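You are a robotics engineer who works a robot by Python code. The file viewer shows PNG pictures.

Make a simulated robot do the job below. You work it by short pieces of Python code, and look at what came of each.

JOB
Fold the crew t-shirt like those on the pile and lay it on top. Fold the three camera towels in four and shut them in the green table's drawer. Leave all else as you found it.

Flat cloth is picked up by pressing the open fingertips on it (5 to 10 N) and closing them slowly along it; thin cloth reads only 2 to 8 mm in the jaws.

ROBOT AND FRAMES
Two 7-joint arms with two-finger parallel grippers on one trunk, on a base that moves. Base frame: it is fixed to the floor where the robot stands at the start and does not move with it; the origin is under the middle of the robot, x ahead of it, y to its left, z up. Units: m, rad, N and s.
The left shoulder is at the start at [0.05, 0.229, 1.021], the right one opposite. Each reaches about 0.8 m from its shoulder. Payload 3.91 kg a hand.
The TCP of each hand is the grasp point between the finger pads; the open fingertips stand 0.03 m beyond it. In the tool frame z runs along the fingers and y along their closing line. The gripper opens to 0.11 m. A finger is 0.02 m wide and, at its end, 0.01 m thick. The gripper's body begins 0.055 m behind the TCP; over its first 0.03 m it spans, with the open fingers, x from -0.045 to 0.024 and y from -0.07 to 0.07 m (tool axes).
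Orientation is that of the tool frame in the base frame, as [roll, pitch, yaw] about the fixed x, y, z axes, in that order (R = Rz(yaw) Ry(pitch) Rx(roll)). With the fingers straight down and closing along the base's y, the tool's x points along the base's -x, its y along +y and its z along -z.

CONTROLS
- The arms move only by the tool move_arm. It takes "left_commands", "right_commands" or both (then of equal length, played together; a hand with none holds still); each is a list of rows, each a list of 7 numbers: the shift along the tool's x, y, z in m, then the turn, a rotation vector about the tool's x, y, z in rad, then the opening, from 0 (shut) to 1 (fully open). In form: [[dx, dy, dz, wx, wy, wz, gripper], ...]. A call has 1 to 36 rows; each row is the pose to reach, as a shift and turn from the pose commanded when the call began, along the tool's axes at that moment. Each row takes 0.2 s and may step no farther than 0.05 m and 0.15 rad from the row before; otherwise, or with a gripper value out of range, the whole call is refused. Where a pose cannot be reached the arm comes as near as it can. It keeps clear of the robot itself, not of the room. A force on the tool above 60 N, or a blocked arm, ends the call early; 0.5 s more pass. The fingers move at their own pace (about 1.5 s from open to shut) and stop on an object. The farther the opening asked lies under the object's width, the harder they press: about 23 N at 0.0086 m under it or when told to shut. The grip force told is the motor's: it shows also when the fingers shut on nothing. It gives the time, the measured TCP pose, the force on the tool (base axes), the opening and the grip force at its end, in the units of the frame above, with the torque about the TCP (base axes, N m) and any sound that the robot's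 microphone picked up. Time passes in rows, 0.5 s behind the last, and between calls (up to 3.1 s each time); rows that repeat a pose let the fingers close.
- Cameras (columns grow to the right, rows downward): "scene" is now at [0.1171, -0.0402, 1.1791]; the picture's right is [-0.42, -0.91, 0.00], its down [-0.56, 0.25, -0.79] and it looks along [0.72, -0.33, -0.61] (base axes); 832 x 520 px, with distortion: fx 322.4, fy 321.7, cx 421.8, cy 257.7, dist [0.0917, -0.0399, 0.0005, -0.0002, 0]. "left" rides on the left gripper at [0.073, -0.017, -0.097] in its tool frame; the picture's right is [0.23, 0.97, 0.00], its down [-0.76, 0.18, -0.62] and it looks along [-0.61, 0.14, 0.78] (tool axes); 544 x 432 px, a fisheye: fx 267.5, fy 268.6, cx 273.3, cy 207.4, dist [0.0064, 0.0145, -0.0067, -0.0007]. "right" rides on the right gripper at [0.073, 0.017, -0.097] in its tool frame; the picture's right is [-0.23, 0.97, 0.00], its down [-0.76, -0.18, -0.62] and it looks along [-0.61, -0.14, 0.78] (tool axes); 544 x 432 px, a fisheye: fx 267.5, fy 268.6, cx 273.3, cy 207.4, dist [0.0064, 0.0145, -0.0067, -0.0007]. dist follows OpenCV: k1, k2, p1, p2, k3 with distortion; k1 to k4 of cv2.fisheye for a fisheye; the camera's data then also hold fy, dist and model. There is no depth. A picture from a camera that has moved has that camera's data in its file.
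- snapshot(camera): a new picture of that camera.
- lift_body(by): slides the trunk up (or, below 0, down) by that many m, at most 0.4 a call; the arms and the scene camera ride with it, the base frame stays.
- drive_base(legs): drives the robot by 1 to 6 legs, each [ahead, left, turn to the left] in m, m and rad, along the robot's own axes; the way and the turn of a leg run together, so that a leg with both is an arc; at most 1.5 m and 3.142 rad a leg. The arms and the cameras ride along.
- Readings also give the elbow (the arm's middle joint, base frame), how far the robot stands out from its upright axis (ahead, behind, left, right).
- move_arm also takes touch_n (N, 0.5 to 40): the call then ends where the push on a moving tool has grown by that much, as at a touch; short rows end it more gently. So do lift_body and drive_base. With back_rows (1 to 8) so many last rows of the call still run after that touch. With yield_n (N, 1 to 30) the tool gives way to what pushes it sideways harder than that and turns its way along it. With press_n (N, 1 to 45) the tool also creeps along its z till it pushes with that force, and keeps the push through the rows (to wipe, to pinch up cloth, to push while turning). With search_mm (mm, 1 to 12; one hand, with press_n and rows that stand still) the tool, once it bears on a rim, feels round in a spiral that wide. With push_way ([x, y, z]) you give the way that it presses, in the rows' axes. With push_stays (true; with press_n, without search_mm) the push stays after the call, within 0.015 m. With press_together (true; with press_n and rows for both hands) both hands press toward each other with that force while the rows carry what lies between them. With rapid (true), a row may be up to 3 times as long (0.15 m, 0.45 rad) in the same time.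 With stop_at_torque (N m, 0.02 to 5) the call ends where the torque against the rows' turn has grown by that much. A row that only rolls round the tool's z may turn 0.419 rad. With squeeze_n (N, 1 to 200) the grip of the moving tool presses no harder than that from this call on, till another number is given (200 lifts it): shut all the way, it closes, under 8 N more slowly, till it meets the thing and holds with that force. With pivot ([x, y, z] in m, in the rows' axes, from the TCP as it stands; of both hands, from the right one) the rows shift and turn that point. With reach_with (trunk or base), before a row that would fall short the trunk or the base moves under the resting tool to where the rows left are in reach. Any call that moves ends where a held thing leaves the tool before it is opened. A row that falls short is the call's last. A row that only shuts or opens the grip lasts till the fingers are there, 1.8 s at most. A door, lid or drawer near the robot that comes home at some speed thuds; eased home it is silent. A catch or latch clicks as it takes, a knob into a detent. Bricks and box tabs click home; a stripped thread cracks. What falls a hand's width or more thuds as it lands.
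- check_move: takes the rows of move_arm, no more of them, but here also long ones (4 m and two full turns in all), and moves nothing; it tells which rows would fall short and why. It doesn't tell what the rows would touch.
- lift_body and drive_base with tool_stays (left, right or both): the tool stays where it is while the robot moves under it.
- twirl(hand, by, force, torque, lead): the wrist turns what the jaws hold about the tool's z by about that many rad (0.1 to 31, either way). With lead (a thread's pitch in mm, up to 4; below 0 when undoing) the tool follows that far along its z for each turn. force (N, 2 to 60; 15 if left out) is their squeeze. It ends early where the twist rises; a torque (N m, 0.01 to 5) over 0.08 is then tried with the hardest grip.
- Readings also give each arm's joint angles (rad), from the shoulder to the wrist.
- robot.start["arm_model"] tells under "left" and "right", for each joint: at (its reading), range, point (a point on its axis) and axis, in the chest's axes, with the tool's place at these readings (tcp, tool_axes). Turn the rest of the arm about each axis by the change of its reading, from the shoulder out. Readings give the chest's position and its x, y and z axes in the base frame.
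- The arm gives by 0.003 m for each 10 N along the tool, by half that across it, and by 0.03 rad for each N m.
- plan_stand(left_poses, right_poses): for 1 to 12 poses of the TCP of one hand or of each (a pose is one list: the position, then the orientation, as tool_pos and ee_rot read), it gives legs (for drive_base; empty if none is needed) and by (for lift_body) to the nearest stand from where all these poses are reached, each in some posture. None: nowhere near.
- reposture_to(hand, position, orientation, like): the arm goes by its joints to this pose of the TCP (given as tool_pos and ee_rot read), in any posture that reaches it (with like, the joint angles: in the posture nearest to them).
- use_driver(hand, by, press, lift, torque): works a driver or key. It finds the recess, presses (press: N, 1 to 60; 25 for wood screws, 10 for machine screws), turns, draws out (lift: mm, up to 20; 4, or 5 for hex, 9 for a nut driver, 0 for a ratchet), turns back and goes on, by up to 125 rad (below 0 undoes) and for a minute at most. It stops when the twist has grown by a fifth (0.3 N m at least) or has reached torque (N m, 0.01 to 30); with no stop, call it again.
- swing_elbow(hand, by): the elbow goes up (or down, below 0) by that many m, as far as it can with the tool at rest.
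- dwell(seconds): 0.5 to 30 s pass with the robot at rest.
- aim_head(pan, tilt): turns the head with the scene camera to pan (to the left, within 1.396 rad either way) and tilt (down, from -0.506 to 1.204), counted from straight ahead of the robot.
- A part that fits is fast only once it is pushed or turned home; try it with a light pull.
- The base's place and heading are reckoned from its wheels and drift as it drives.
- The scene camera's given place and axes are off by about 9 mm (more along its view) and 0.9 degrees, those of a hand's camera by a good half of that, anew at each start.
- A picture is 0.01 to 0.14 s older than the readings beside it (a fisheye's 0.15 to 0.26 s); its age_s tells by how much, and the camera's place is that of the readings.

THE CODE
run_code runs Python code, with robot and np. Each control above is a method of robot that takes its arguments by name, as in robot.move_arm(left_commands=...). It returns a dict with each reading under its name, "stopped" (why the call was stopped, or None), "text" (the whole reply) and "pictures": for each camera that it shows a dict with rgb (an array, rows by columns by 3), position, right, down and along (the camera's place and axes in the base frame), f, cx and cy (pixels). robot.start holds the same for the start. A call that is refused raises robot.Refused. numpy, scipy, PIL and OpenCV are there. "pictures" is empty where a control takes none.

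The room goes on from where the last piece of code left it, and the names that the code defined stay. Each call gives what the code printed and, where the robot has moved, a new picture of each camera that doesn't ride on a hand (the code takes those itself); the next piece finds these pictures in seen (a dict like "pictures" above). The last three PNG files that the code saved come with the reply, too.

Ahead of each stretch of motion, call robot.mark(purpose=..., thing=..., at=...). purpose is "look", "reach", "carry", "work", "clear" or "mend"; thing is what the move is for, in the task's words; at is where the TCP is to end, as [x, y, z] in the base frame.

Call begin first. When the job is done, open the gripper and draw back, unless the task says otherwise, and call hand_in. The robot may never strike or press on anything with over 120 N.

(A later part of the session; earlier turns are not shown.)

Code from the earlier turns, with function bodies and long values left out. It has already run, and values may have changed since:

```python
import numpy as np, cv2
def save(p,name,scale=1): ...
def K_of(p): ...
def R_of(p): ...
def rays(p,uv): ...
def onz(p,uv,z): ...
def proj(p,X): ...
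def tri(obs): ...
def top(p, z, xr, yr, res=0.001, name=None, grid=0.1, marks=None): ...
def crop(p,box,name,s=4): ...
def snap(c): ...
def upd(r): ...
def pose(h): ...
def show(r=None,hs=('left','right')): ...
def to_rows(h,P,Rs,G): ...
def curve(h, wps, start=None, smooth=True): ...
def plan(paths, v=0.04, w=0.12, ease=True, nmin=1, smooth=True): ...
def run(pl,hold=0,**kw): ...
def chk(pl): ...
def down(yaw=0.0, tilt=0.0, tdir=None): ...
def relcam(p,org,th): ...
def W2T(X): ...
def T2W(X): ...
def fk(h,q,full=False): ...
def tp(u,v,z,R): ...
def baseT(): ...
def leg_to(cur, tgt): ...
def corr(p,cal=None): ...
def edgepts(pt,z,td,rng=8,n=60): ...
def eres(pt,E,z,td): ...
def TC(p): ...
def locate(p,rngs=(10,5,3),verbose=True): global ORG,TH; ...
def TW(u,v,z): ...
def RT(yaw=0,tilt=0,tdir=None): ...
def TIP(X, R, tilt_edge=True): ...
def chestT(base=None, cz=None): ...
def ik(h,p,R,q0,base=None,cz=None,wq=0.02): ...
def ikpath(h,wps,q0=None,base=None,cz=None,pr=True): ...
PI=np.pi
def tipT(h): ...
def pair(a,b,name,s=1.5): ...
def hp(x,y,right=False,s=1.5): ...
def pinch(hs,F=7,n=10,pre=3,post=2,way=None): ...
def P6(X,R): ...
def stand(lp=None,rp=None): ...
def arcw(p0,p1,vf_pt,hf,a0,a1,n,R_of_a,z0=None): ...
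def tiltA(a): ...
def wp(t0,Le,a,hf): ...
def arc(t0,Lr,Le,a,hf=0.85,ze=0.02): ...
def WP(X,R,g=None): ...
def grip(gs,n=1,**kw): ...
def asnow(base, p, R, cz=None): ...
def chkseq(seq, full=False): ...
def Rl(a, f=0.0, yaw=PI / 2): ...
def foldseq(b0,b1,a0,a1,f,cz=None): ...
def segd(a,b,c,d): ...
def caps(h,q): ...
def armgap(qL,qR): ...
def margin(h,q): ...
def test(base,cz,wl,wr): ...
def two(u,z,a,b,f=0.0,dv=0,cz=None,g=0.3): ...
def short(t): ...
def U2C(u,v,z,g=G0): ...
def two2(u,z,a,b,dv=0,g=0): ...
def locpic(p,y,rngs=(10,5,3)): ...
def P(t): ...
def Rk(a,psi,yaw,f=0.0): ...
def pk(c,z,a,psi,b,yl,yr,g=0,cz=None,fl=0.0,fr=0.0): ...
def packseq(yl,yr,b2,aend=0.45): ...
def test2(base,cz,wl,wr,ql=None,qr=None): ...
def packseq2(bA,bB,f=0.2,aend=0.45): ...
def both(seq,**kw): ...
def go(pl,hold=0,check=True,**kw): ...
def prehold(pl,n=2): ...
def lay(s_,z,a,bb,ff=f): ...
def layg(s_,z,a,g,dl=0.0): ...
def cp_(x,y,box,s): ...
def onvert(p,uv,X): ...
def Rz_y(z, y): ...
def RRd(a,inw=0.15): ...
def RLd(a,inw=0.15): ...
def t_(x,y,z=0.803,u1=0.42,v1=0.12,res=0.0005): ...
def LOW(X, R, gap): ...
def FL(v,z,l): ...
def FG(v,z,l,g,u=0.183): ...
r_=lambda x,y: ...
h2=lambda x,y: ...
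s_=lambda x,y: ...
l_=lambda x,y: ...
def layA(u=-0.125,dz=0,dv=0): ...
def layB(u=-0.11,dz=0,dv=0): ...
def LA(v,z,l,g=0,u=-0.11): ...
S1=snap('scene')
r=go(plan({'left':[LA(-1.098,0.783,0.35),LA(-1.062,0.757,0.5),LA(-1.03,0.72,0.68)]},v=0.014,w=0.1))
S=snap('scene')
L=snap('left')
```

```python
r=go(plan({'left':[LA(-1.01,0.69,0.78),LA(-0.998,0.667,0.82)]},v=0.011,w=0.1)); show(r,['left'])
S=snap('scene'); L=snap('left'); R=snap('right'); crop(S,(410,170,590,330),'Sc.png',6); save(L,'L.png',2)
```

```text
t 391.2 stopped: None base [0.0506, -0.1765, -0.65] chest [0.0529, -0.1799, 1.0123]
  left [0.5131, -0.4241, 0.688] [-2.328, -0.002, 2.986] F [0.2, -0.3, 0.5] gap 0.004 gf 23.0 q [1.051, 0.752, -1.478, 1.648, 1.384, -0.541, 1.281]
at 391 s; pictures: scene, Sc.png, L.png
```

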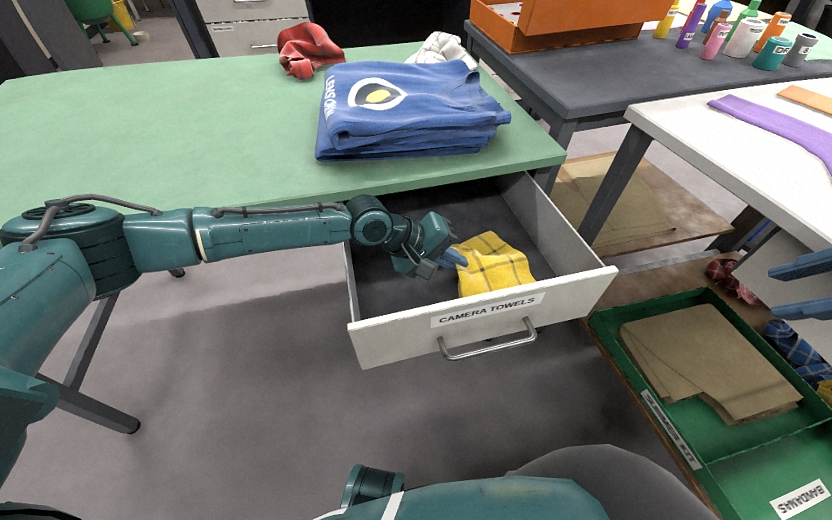

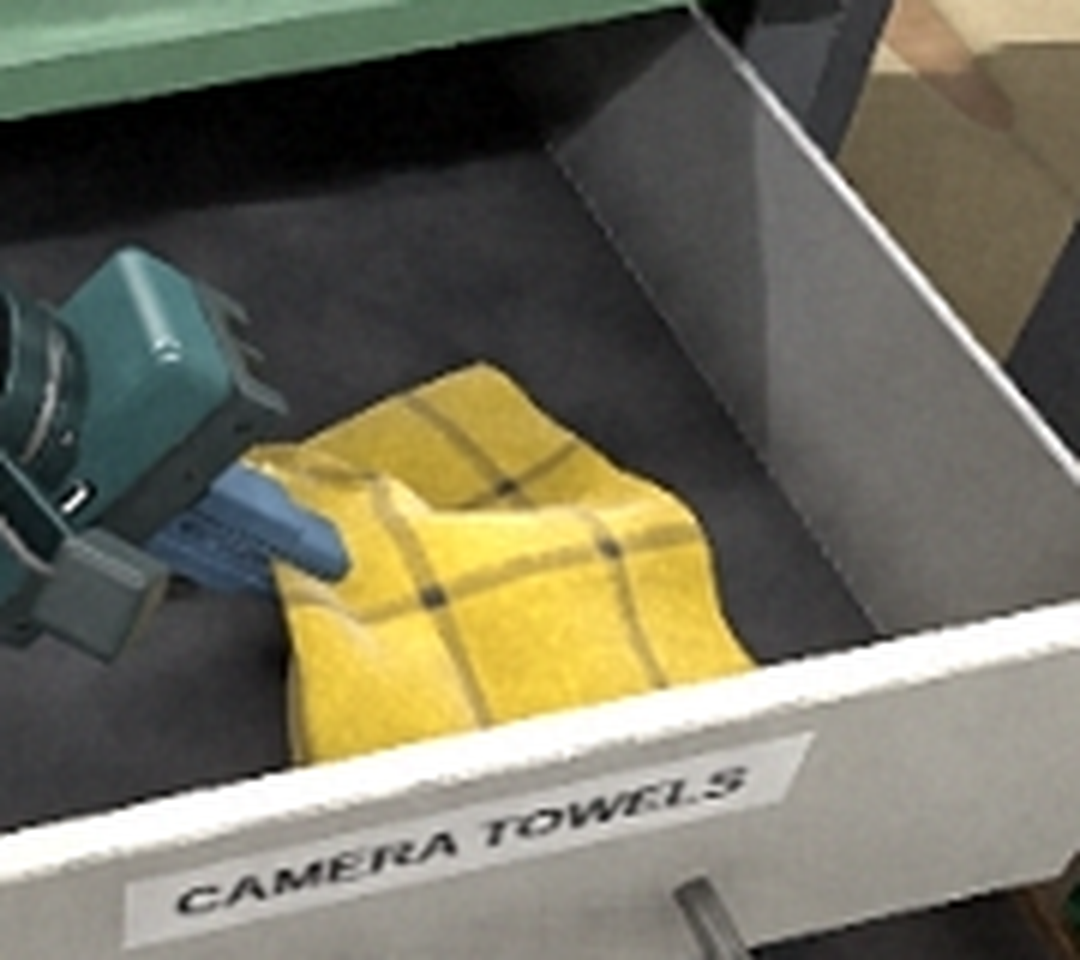

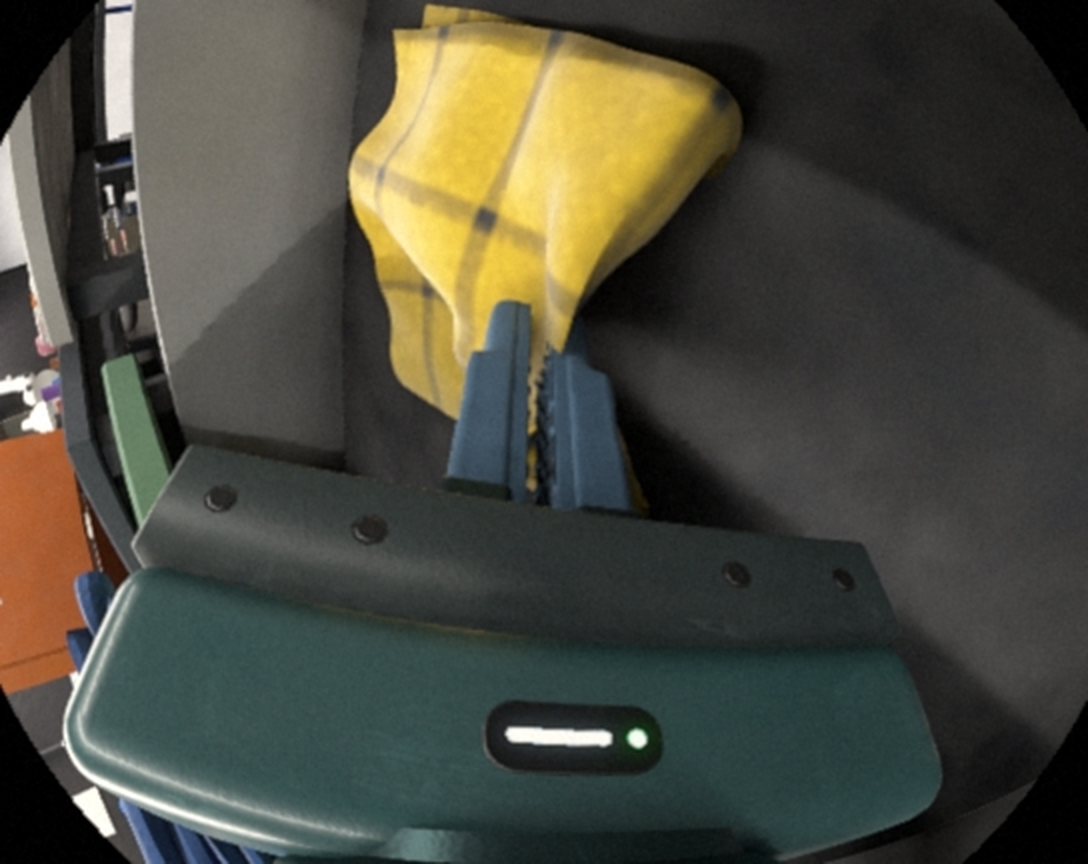

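```python
robot.mark(purpose='clear',thing='folded yellow camera towel',at=[float(a) for a in TIP([-0.11,-1.05,0.76],RT(-PI/2,0))])
r=go(plan({'left':[LA(-0.996,0.671,0.8,0.13)]},v=0.01,nmin=2,ease=False))
r=go(plan({'left':[LA(-0.975,0.671,0.75,0.14),LA(-0.95,0.675,0.65,0.14),LA(-0.95,0.72,0.4,0.2),WP([-0.11,-1.0,0.765],RT(-0.7,0.15,-PI/2),0.4),WP([-0.11,-1.05,0.76],RT(-PI/2,0),0.5)]},v=0.03,w=0.14)); show(r,['left'])
S=snap('scene'); L=snap('left'); crop(S,(410,170,590,330),'Sc.png',6); save(L,'L.png',2)
```

```text
t 395.6 stopped: None base [0.0506, -0.1764, -0.65] chest [0.0531, -0.1801, 1.0157]
  left [0.5012, -0.4975, 0.7899] [-3.138, -0.002, 1.416] F [-0.2, 0.0, 0.0] gap 0.0542 gf 0.0 q [1.518, 0.133, -1.606, 1.08, 1.548, -1.511, -0.126]
at 396 s; pictures: scene, Sc.png, L.png
```

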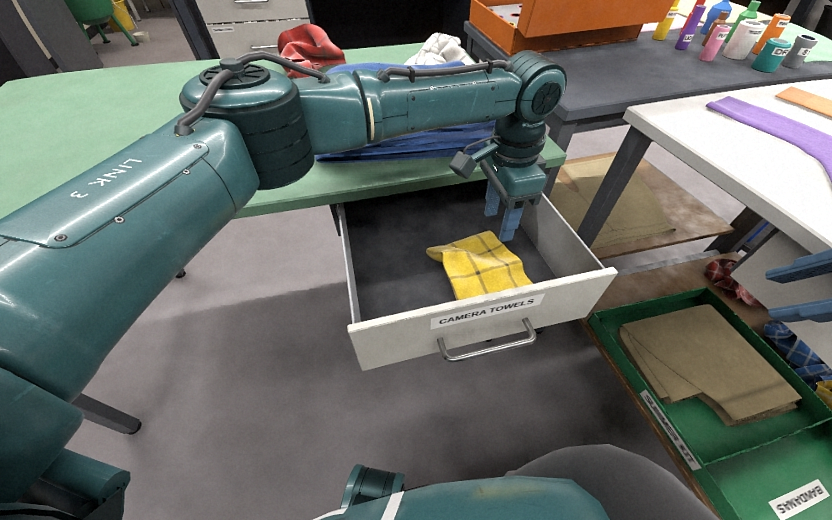

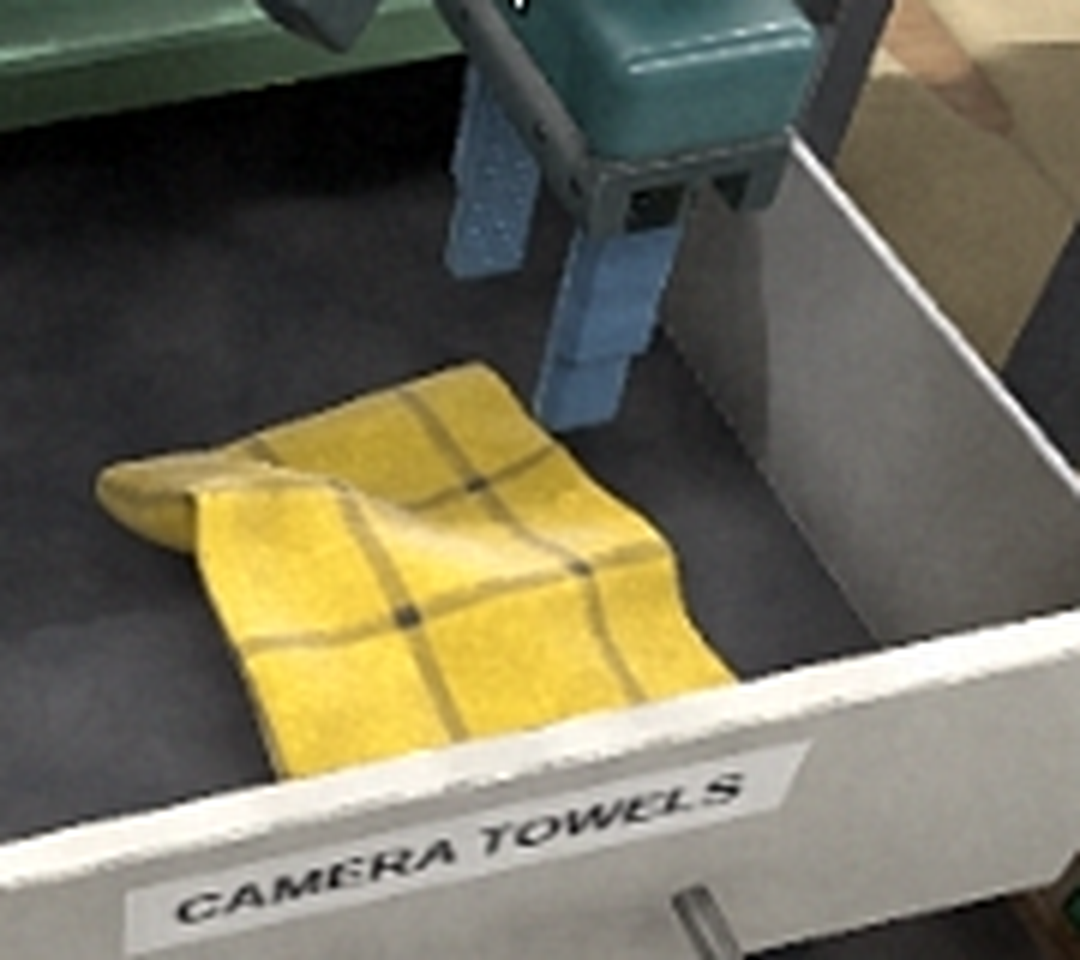

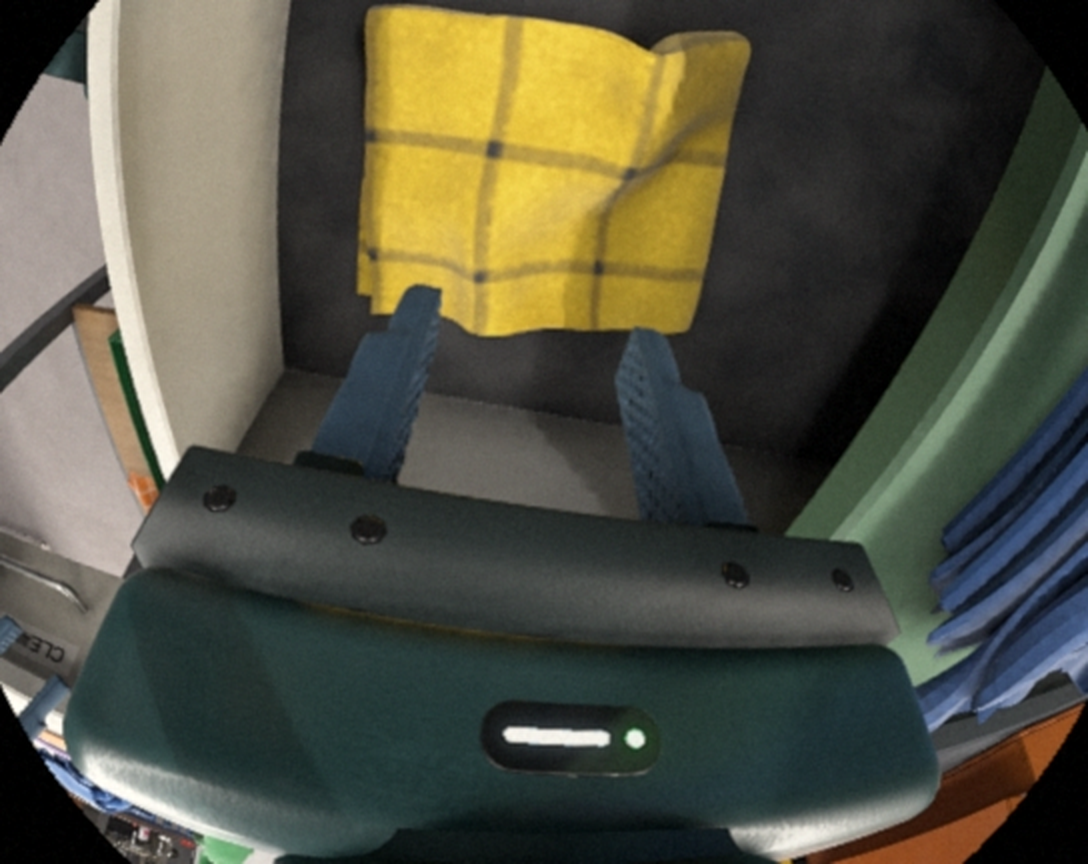

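```python
bS=(410,170,590,330); s_=lambda x,y:(TC(S),cp_(x,y,bS,6)); l_=lambda x,y:(TC(L),h2(x,y))
for n,o in {'d1':[s_(406,616),l_(495,149)],'d2':[s_(580,568),l_(480,276)],'d3':[s_(477,484),l_(598,267)],'d4':[s_(340,487),l_(629,174)],'farR':[s_(478,363),l_(690,331)],'farL':[s_(100,480),l_(748,40)],'hump':[s_(195,492),l_(660,55)]}.items():
    X,e=tri(o); print(n,X.round(3),np.round(e,4))
top(TC(L),0.662,(-0.25,0.03),(-1.19,-0.91),0.00035,'T.png',0.05)
```

```text
d1 [-0.139 -1.019  0.677] [0.0011 0.0011]
d2 [-0.135 -1.076  0.678] [0.0028 0.0028]
d3 [-0.085 -1.064  0.668] [0.0022 0.0022]
d4 [-0.087 -1.016  0.682] [0.0007 0.0007]
farR [-0.034 -1.084  0.669] [0.0026 0.0026]
farL [-0.052 -0.947  0.666] [0.0016 0.0016]
hump [-0.091 -0.967  0.696] [0.0009 0.0009]
at 396 s; pictures: T.png
```

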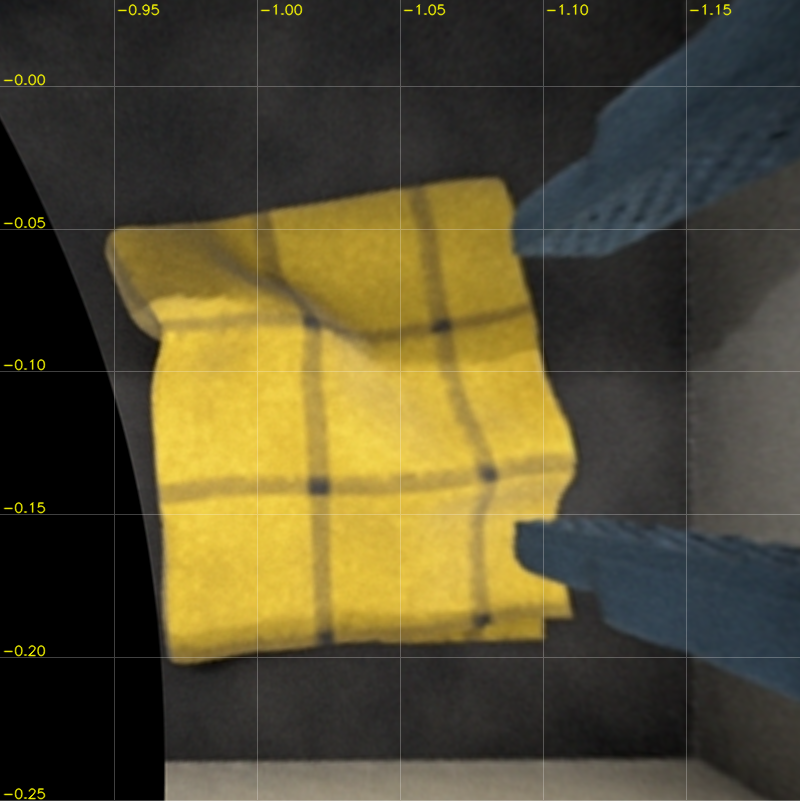

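```python
Rs_=RT(-PI/2,0)
robot.mark(purpose='work',thing='folded yellow camera towel: smooth it',at=[float(a) for a in TIP([-0.092,-1.03,0.663],Rs_)])
r=go(plan({'left':[WP([-0.092,-1.0,0.715],Rs_,0.55),WP([-0.092,-0.992,0.682],Rs_,0.55)]},v=0.02))
r=go(plan({'left':[WP([-0.092,-0.992,0.652],Rs_)]},v=0.004,ease=False),touch_n=2.0); print(tipT('left')); show(r,['left'])
L1=snap('left')
t0=tipT('left')
r=go(plan({'left':[WP(t0+[0,-0.002,0],Rs_,0.66),WP(t0+[0,-0.012,0],Rs_,0.78),WP(t0+[0,-0.04,0],Rs_,0.78)]},v=0.006,ease=False),press_n=2.5); print(tipT('left')); show(r,['left'])
S=snap('scene'); L=snap('left'); crop(S,(410,170,590,330),'Sc.png',6); pair(L1,L,'P.png')
```

```text
STOPPED stopped in row 8 (left hand): the force on the tool changed by as much as was asked; the commanded pose now lies on the row's line, as far along as the tool got
[-0.09217717 -0.99210764  0.6552001 ]
t 399.8 stopped: stopped in row 8 (left hand): the force on the tool changed by as much as was asked; the commanded pose now lies on the row's line, as far along as the tool got base [0.0506, -0.1765, -0.65] chest [0.0527, -0.1798, 1.012]
  left [0.528, -0.4429, 0.6852] [-3.14, -0.002, 1.417] F [-0.2, -0.1, 1.1] gap 0.0607 gf 0.1 q [1.367, 0.286, -1.691, 1.182, 1.454, -1.335, -0.152]
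[-0.09208238 -1.032651    0.65470057]
t 401.7 stopped: None base [0.0506, -0.1765, -0.65] chest [0.0526, -0.1797, 1.012]
  left [0.5221, -0.4828, 0.6847] [-3.138, 0.005, 1.417] F [-0.1, 0.9, 2.4] gap 0.0855 gf 0.1 q [1.353, 0.141, -1.667, 0.981, 1.463, -1.344, -0.211]
at 402 s; pictures: scene, Sc.png, P.png
```

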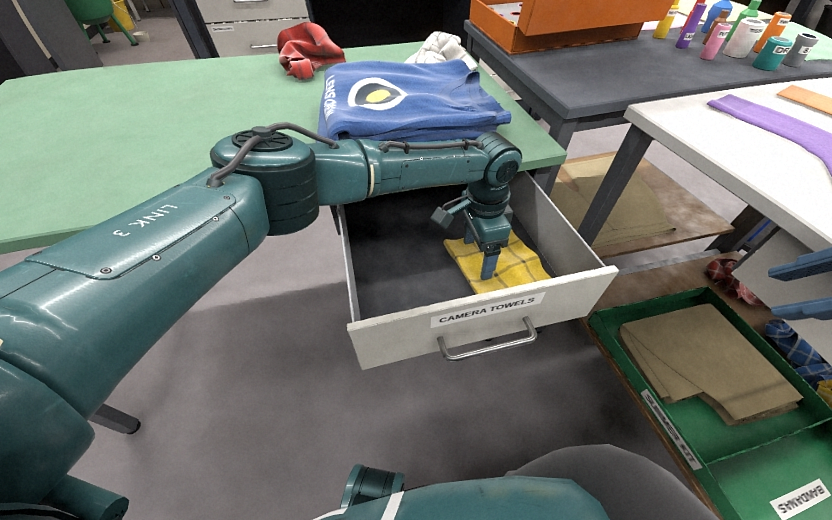

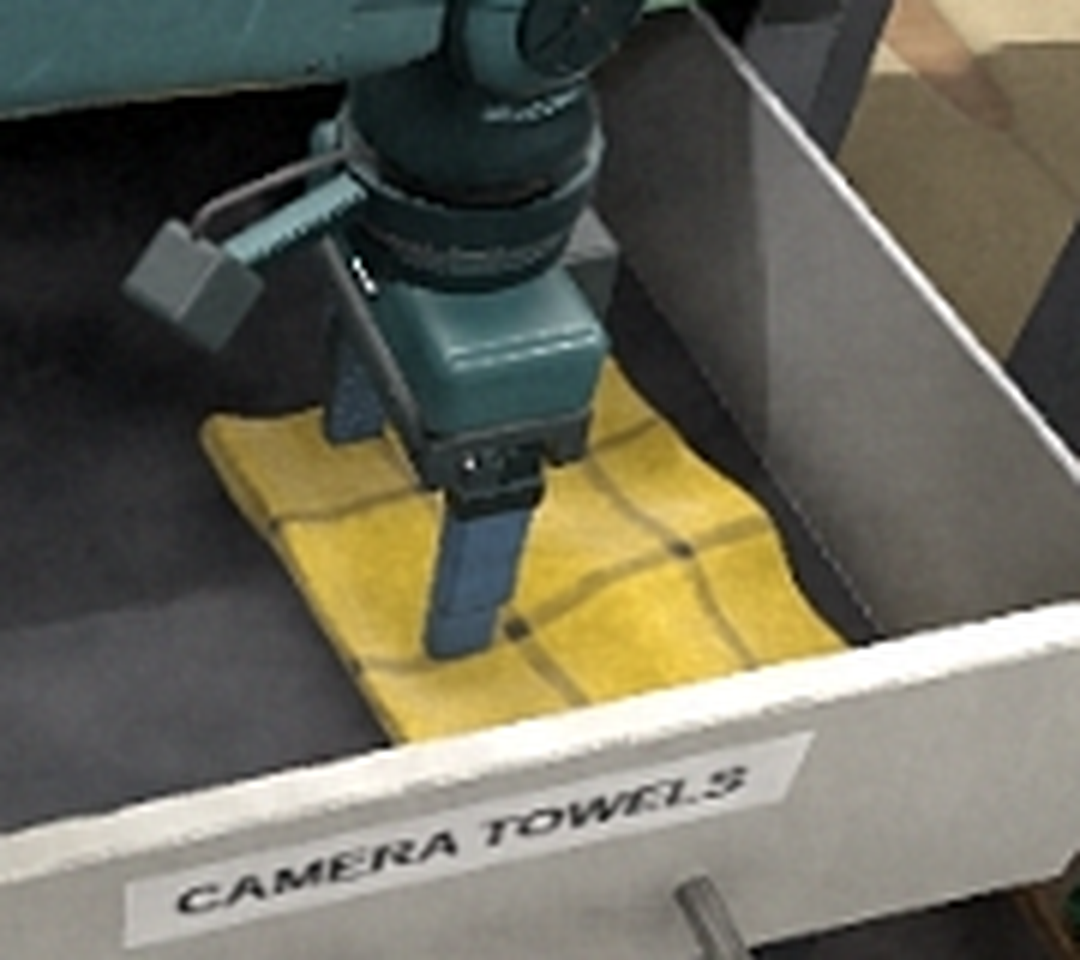

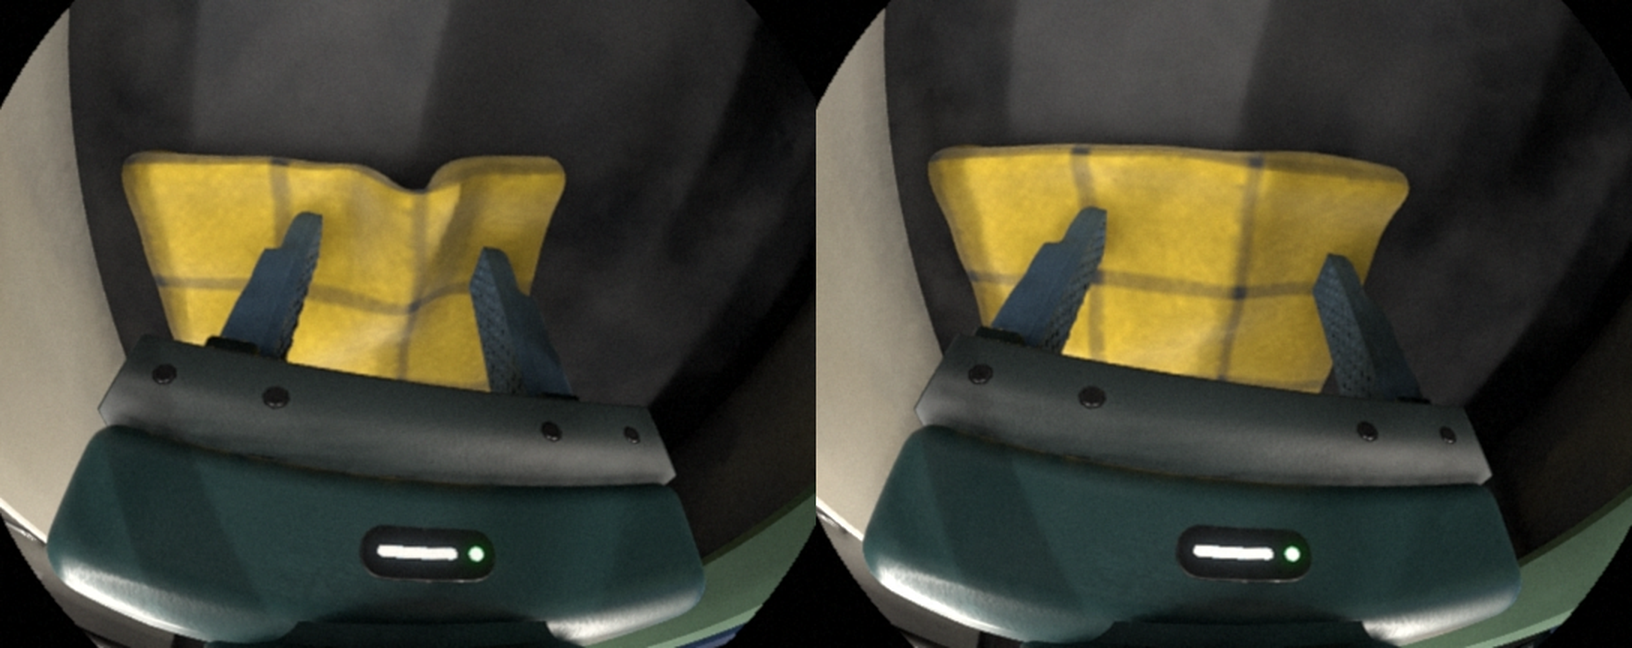

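```python
t0=tipT('left')
robot.mark(purpose='clear',thing='folded yellow camera towel',at=[float(a) for a in T2W([-0.12,-0.70,1.02])])
r=go(plan({'left':[WP(t0+[0,0,0.03],Rs_,0.78),WP([-0.11,-1.03,0.78],Rs_,0.6)]},v=0.03))
L=snap('left')
r=go(plan({'left':[WP([-0.12,-0.90,0.86],RT(-PI/2,0.1,-0.5),0.5),WP([-0.13,-0.72,0.90],RT(-PI/2-0.2,0.3,-0.5),0.4)]},v=0.04))
r=upd(robot.lift_body(by=0.15)); print(tipT('left'),tipT('right'))
S=snap('scene'); Sd=S; top(TC(L),0.66,(-0.25,0.03),(-1.19,-0.91),0.00035,'T.png',0.05); save(S,'S.png',2)
```

```text
[-0.12970009 -0.72084099  1.05039151] [-0.36051208 -1.25945716  0.97935346]
at 408 s; pictures: scene, T.png, S.png
```

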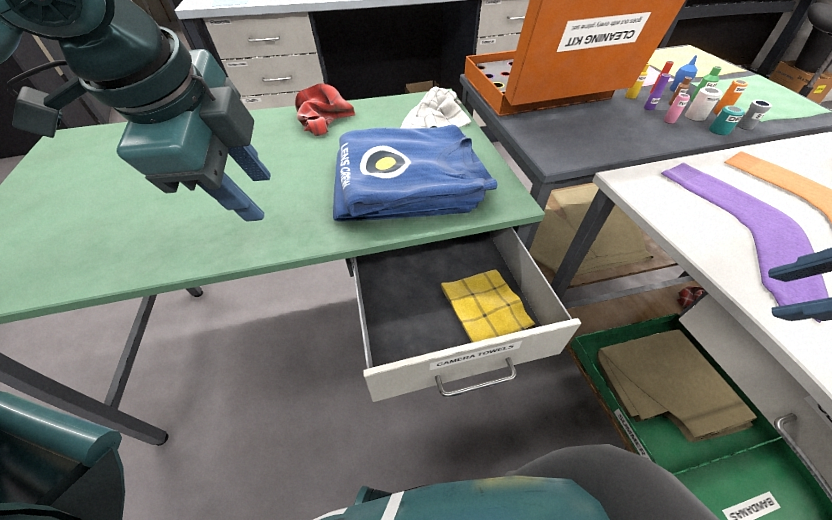

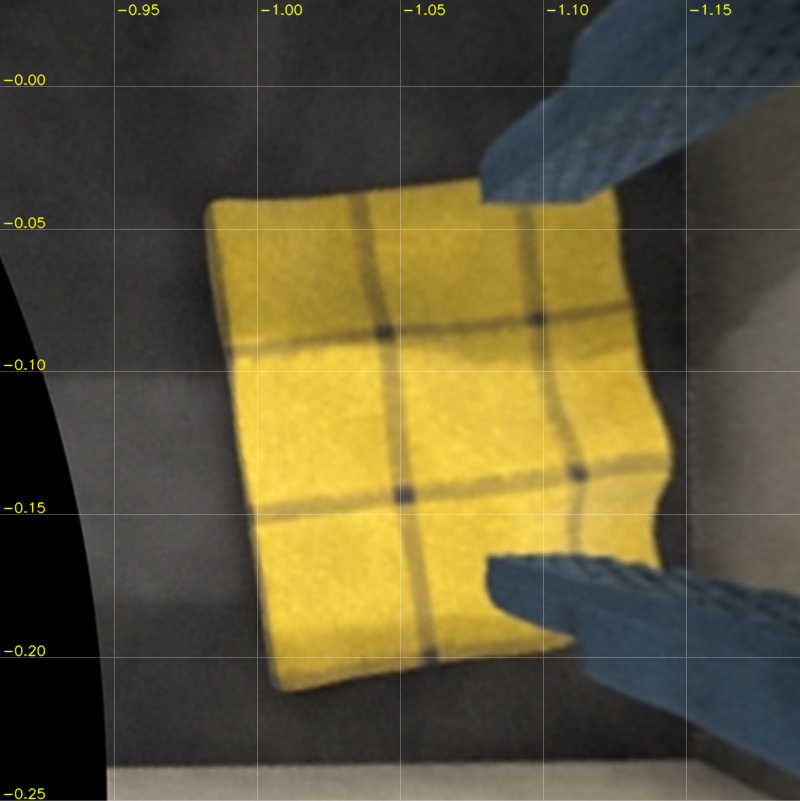

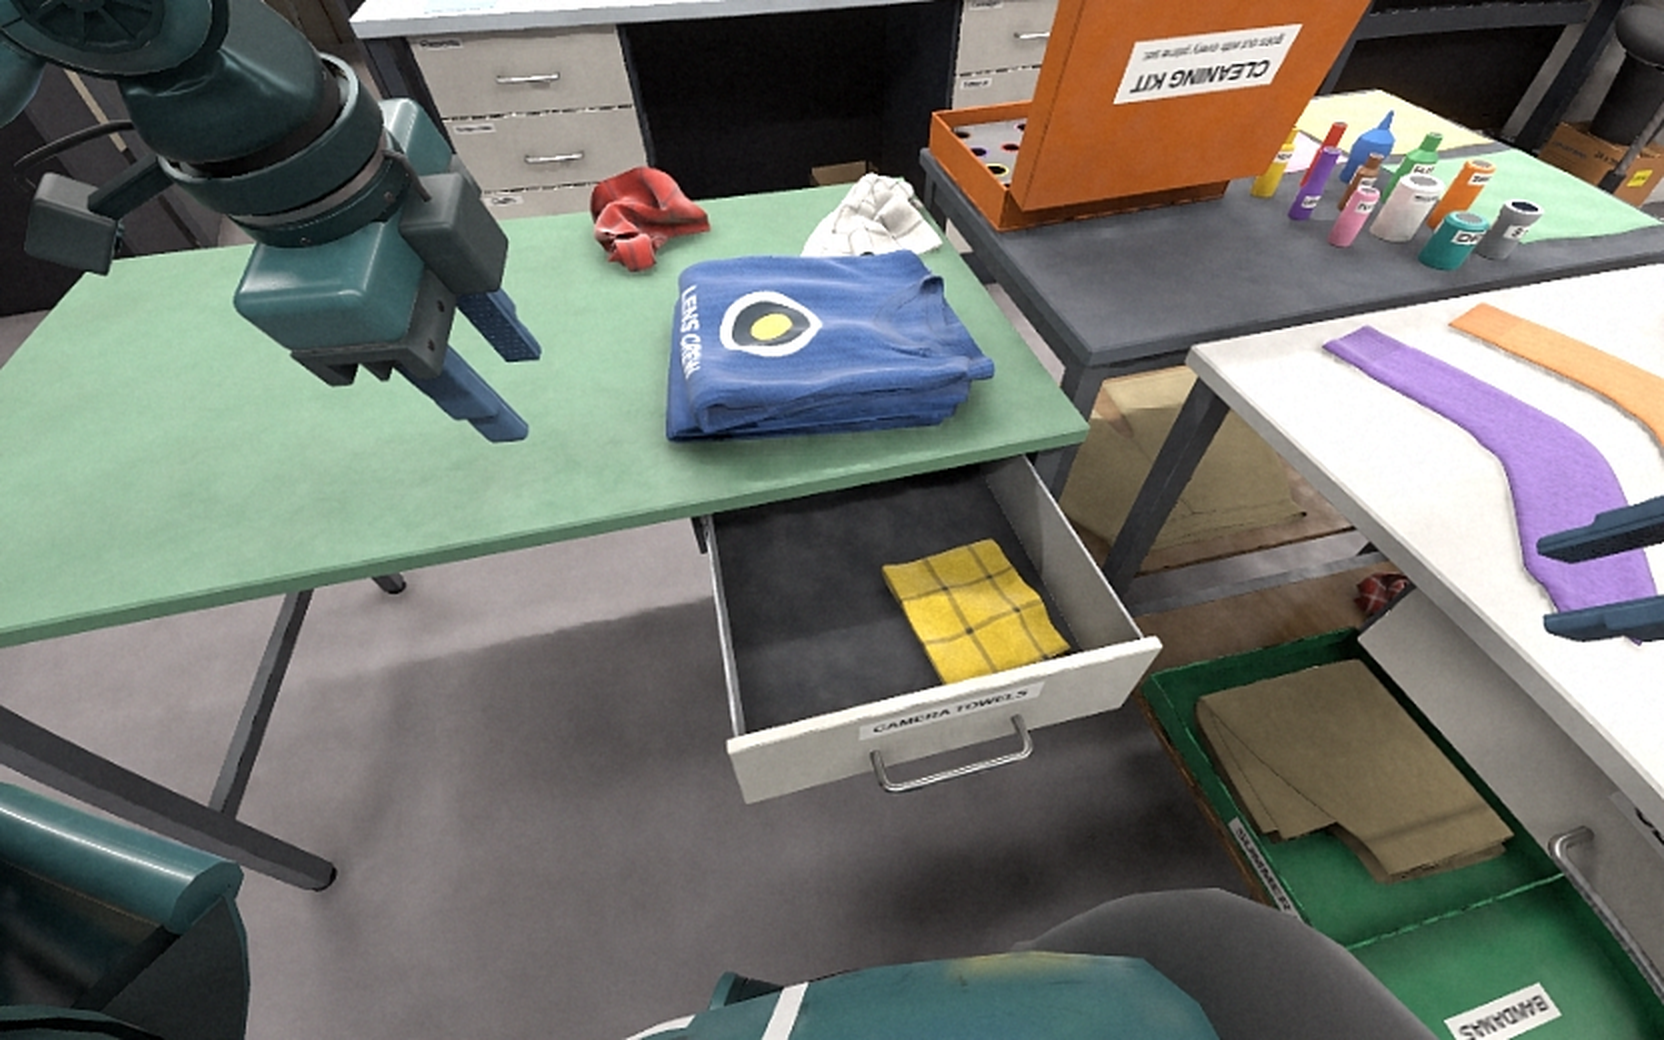

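```python
robot.mark(purpose='reach',thing='red camera towel',at=[float(a) for a in T2W([0.48,-0.76,0.85])])
r=upd(robot.aim_head(pan=-0.3,tilt=0.8))
r=upd(robot.drive_base(legs=[leg_to(baseT(),(-0.55,-0.475,0.02))])); print(r['stopped'],r['stands out'])
S=snap('scene'); locate(S,(16,8,4,3)); Sm=S
c=proj(TC(S),[[0.57,-0.78,0.83]])[0]; bS=(int(c[0]-50),int(c[1]-40),int(c[0]+50),int(c[1]+40)); crop(S,bS,'Sc.png',10); print(bS)
```

```text
None [0.46, 0.3, 0.59, 0.59]
edges [60, 48, 11, 60] res 0.29 baseT [-0.553 -0.481  0.065] -> [-0.553 -0.483  0.042]
(380, 87, 480, 167)
at 413 s; pictures: scene, Sc.png
```

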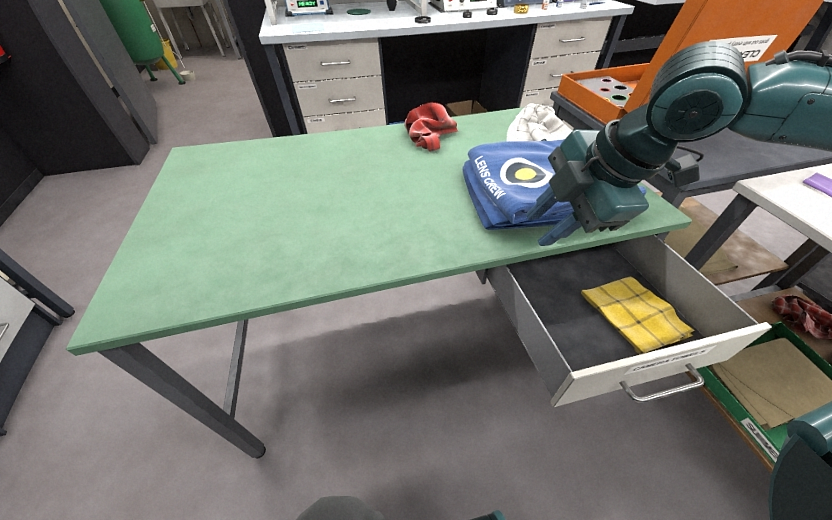

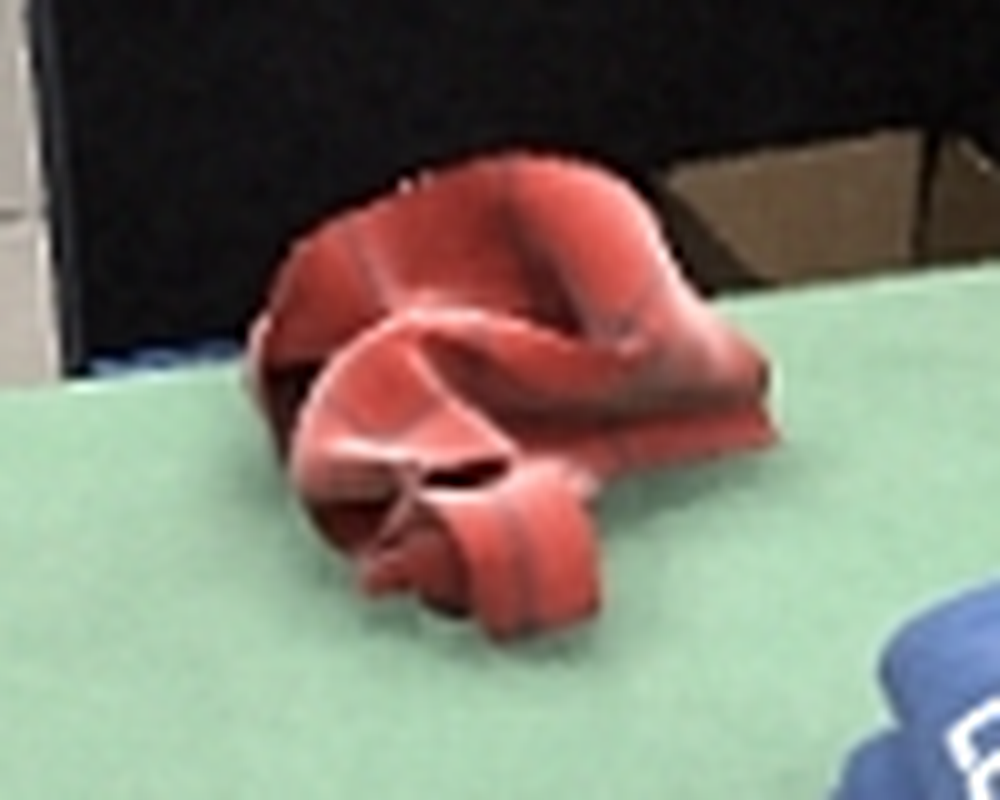

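```python
r=upd(robot.drive_base(legs=[leg_to(baseT(),(-0.275,-0.462,0.36))])); print(r['stopped'])
r=upd(robot.aim_head(pan=-0.55,tilt=0.8))
S=snap('scene'); locate(S,(16,8,4,3)); print(tipT('right'),tipT('left'))
for yaw in (0.0,PI/2-0.2):
    Rt=RT(yaw,0.6,-0.1)
    print(yaw,short(chk(plan({'right':[WP([0.38,-0.74,0.92],Rt,0.5),WP([0.49,-0.76,0.81],Rt,0.5)]}))))
```

```text
None
edges [60, 40, 14, 45] res 0.23 baseT [-0.276 -0.455  0.372] -> [-0.276 -0.452  0.352]
[ 0.22829912 -0.57490252  0.98015346] [-0.02517343 -0.04670117  1.05099151]
0.0 every row is in reach
1.3707963267948966 every row is in reach
at 417 s; pictures: scene
```

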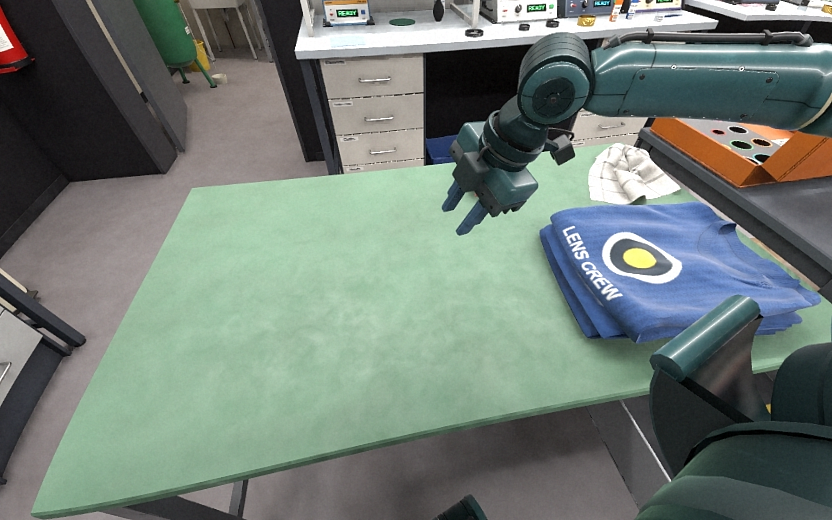

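```python
Rt=RT(PI/2-0.3,0.6,-0.1)
r=go(plan({'right':[WP([0.35,-0.68,0.95],RT(PI/2,0.55,0.2),0.4),WP([0.45,-0.745,0.90],Rt,0.5)]},v=0.04)); show(r,['right'])
R=snap('right'); S=snap('scene'); save(R,'R.png',2)
c=proj(TC(S),[[0.55,-0.78,0.83]])[0]; bS=(int(c[0]-60),int(c[1]-50),int(c[0]+60),int(c[1]+50)); crop(S,bS,'Sc.png',8); print(bS)
```

```text
t 419.0 stopped: None base [0.4273, 0.1238, 0.244] chest [0.4289, 0.1195, 1.1612]
  right [1.1007, -0.2418, 0.9246] [-2.55, 0.112, -1.939] F [0.1, -0.2, 0.1] gap 0.0537 gf 0.0 q [1.731, 1.18, -2.053, 1.429, 1.185, -0.82, -0.443]
(434, 126, 554, 226)
at 419 s; pictures: scene, R.png, Sc.png
```

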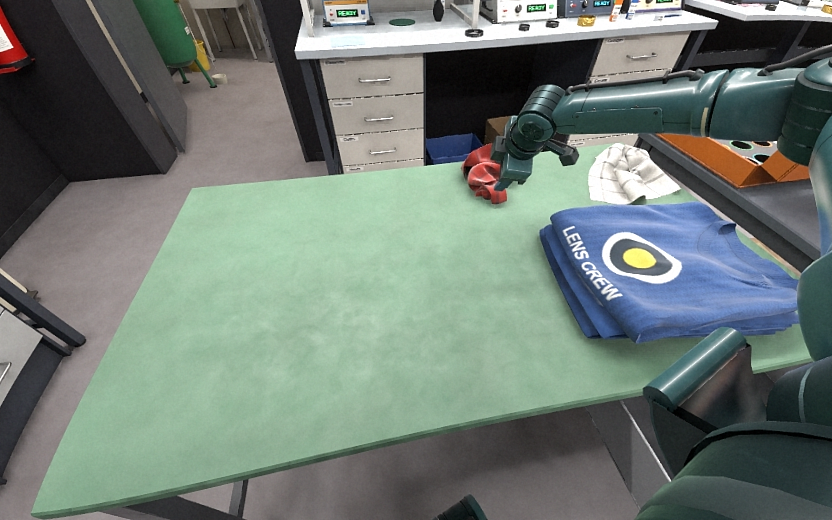

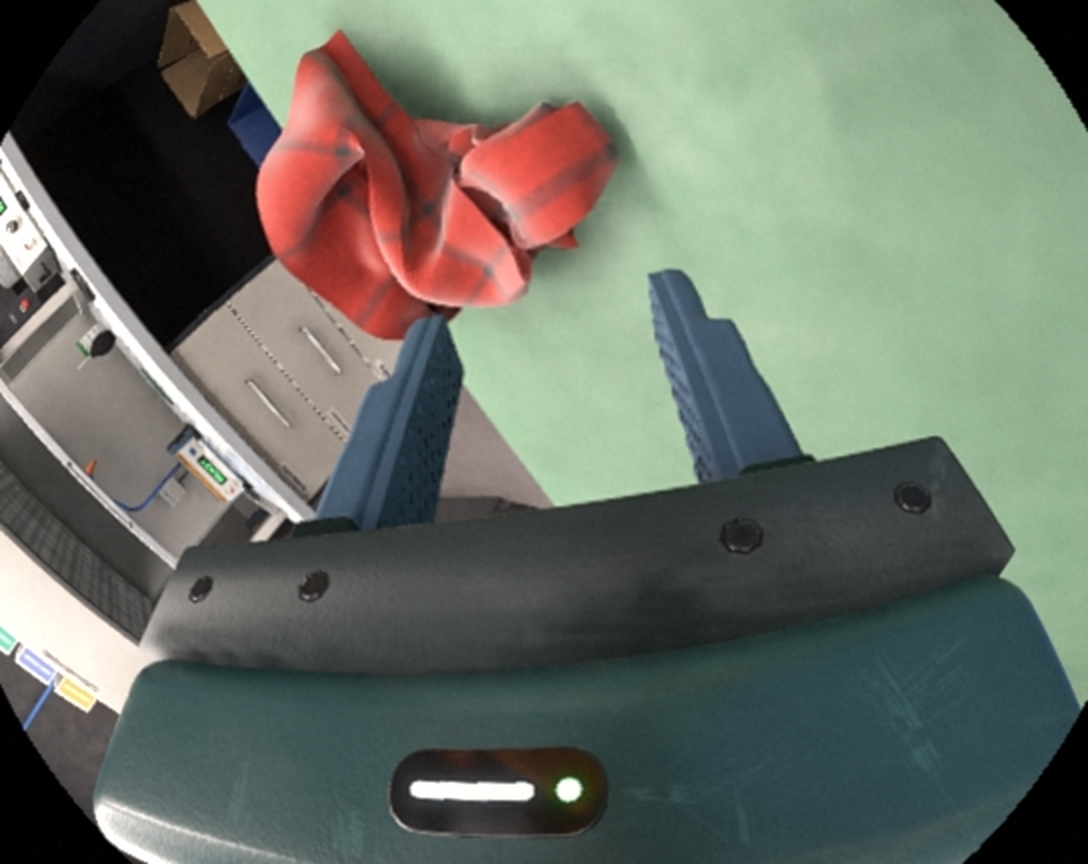

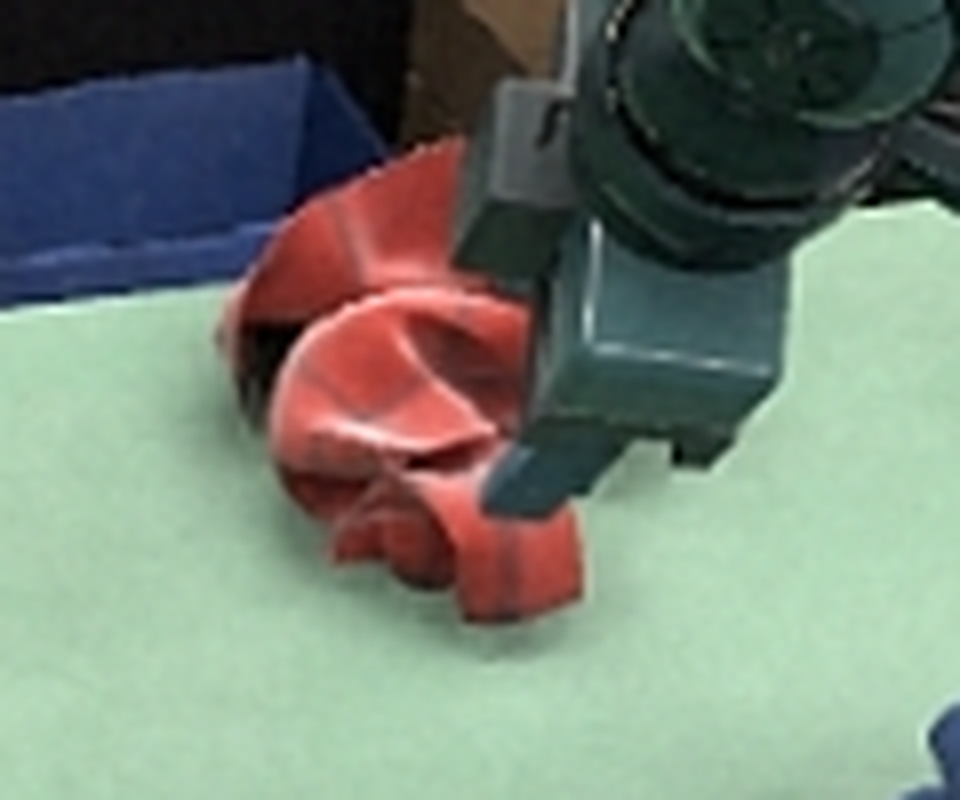

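```python
bR=(120,5,320,175); crop(R,bR,'Rc.png',6)
s_=lambda x,y:(TC(S),cp_(x,y,bS,8)); m_=lambda x,y:(TC(Sm),cp_(x,y,(380,87,480,167),10)); r_=lambda x,y:(TC(R),h2(x,y))
for n,o in {'flapL':[s_(462,620),r_(619,158)],'flapR':[s_(582,597),r_(579,102)],'small':[s_(333,560),r_(577,247)],'top':[s_(385,467),r_(528,249)],'cornerR':[m_(778,440),r_(340,30)]}.items():
    X,e=tri(o); print(n,X.round(3),np.round(e,4))
```

```text
flapL [ 0.48  -0.757  0.793] [0.0071 0.0071]
flapR [ 0.472 -0.789  0.806] [0.0036 0.0036]
small [ 0.523 -0.724  0.794] [0.0035 0.0035]
top [ 0.527 -0.74   0.822] [0.0053 0.0053]
cornerR [ 0.563 -0.885  0.808] [0.0021 0.0021]
at 419 s; pictures: Rc.png
```

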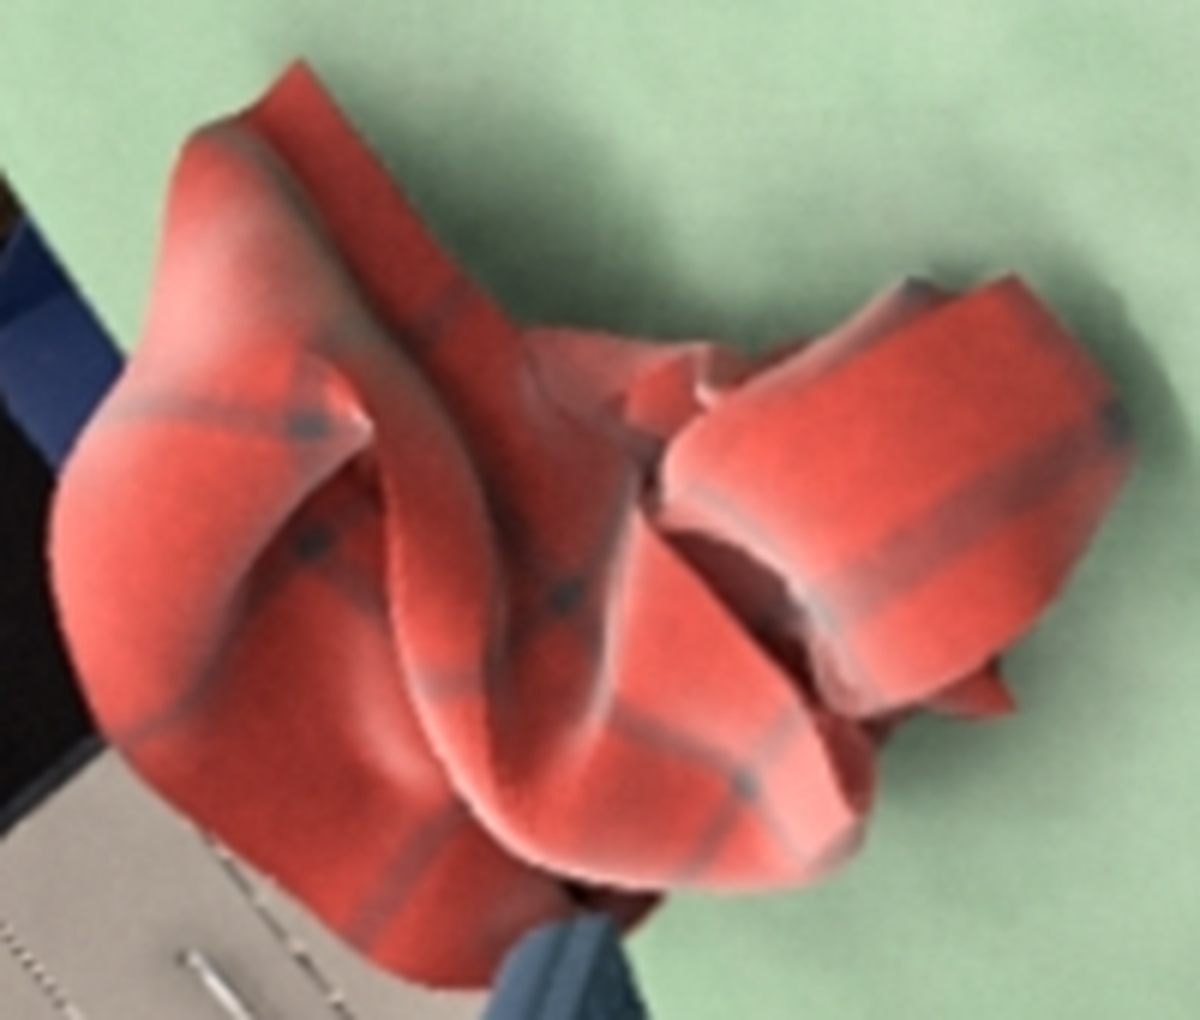

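```python
R1=R; Rt=RRd(0.8,0.0)
pl=plan({'right':[LOW([0.445,-0.772,0.84],Rt,0.042),LOW([0.452,-0.778,0.818],Rt,0.04)]},v=0.02)
robot.mark(purpose='reach',thing='red camera towel, corner',at=[float(a) for a in TIP([0.495,-0.78,0.81],Rt)])
r=go(pl); show(r,['right']); print(r['right_elbow'])
R=snap('right'); S=snap('scene'); save(R,'R.png',2); crop(S,(420,90,720,290),'Sc.png',4)
```

```text
t 420.6 stopped: None base [0.4273, 0.1238, 0.244] chest [0.429, 0.1196, 1.1619]
  right [1.1075, -0.2778, 0.853] [-2.342, 0.0, -1.682] F [0.2, -0.1, 0.2] gap 0.0418 gf 0.1 q [1.532, 1.19, -2.128, 1.335, 0.768, -0.408, -0.335]
[0.7281, -0.332, 1.1471]
at 421 s; pictures: scene, R.png, Sc.png
```

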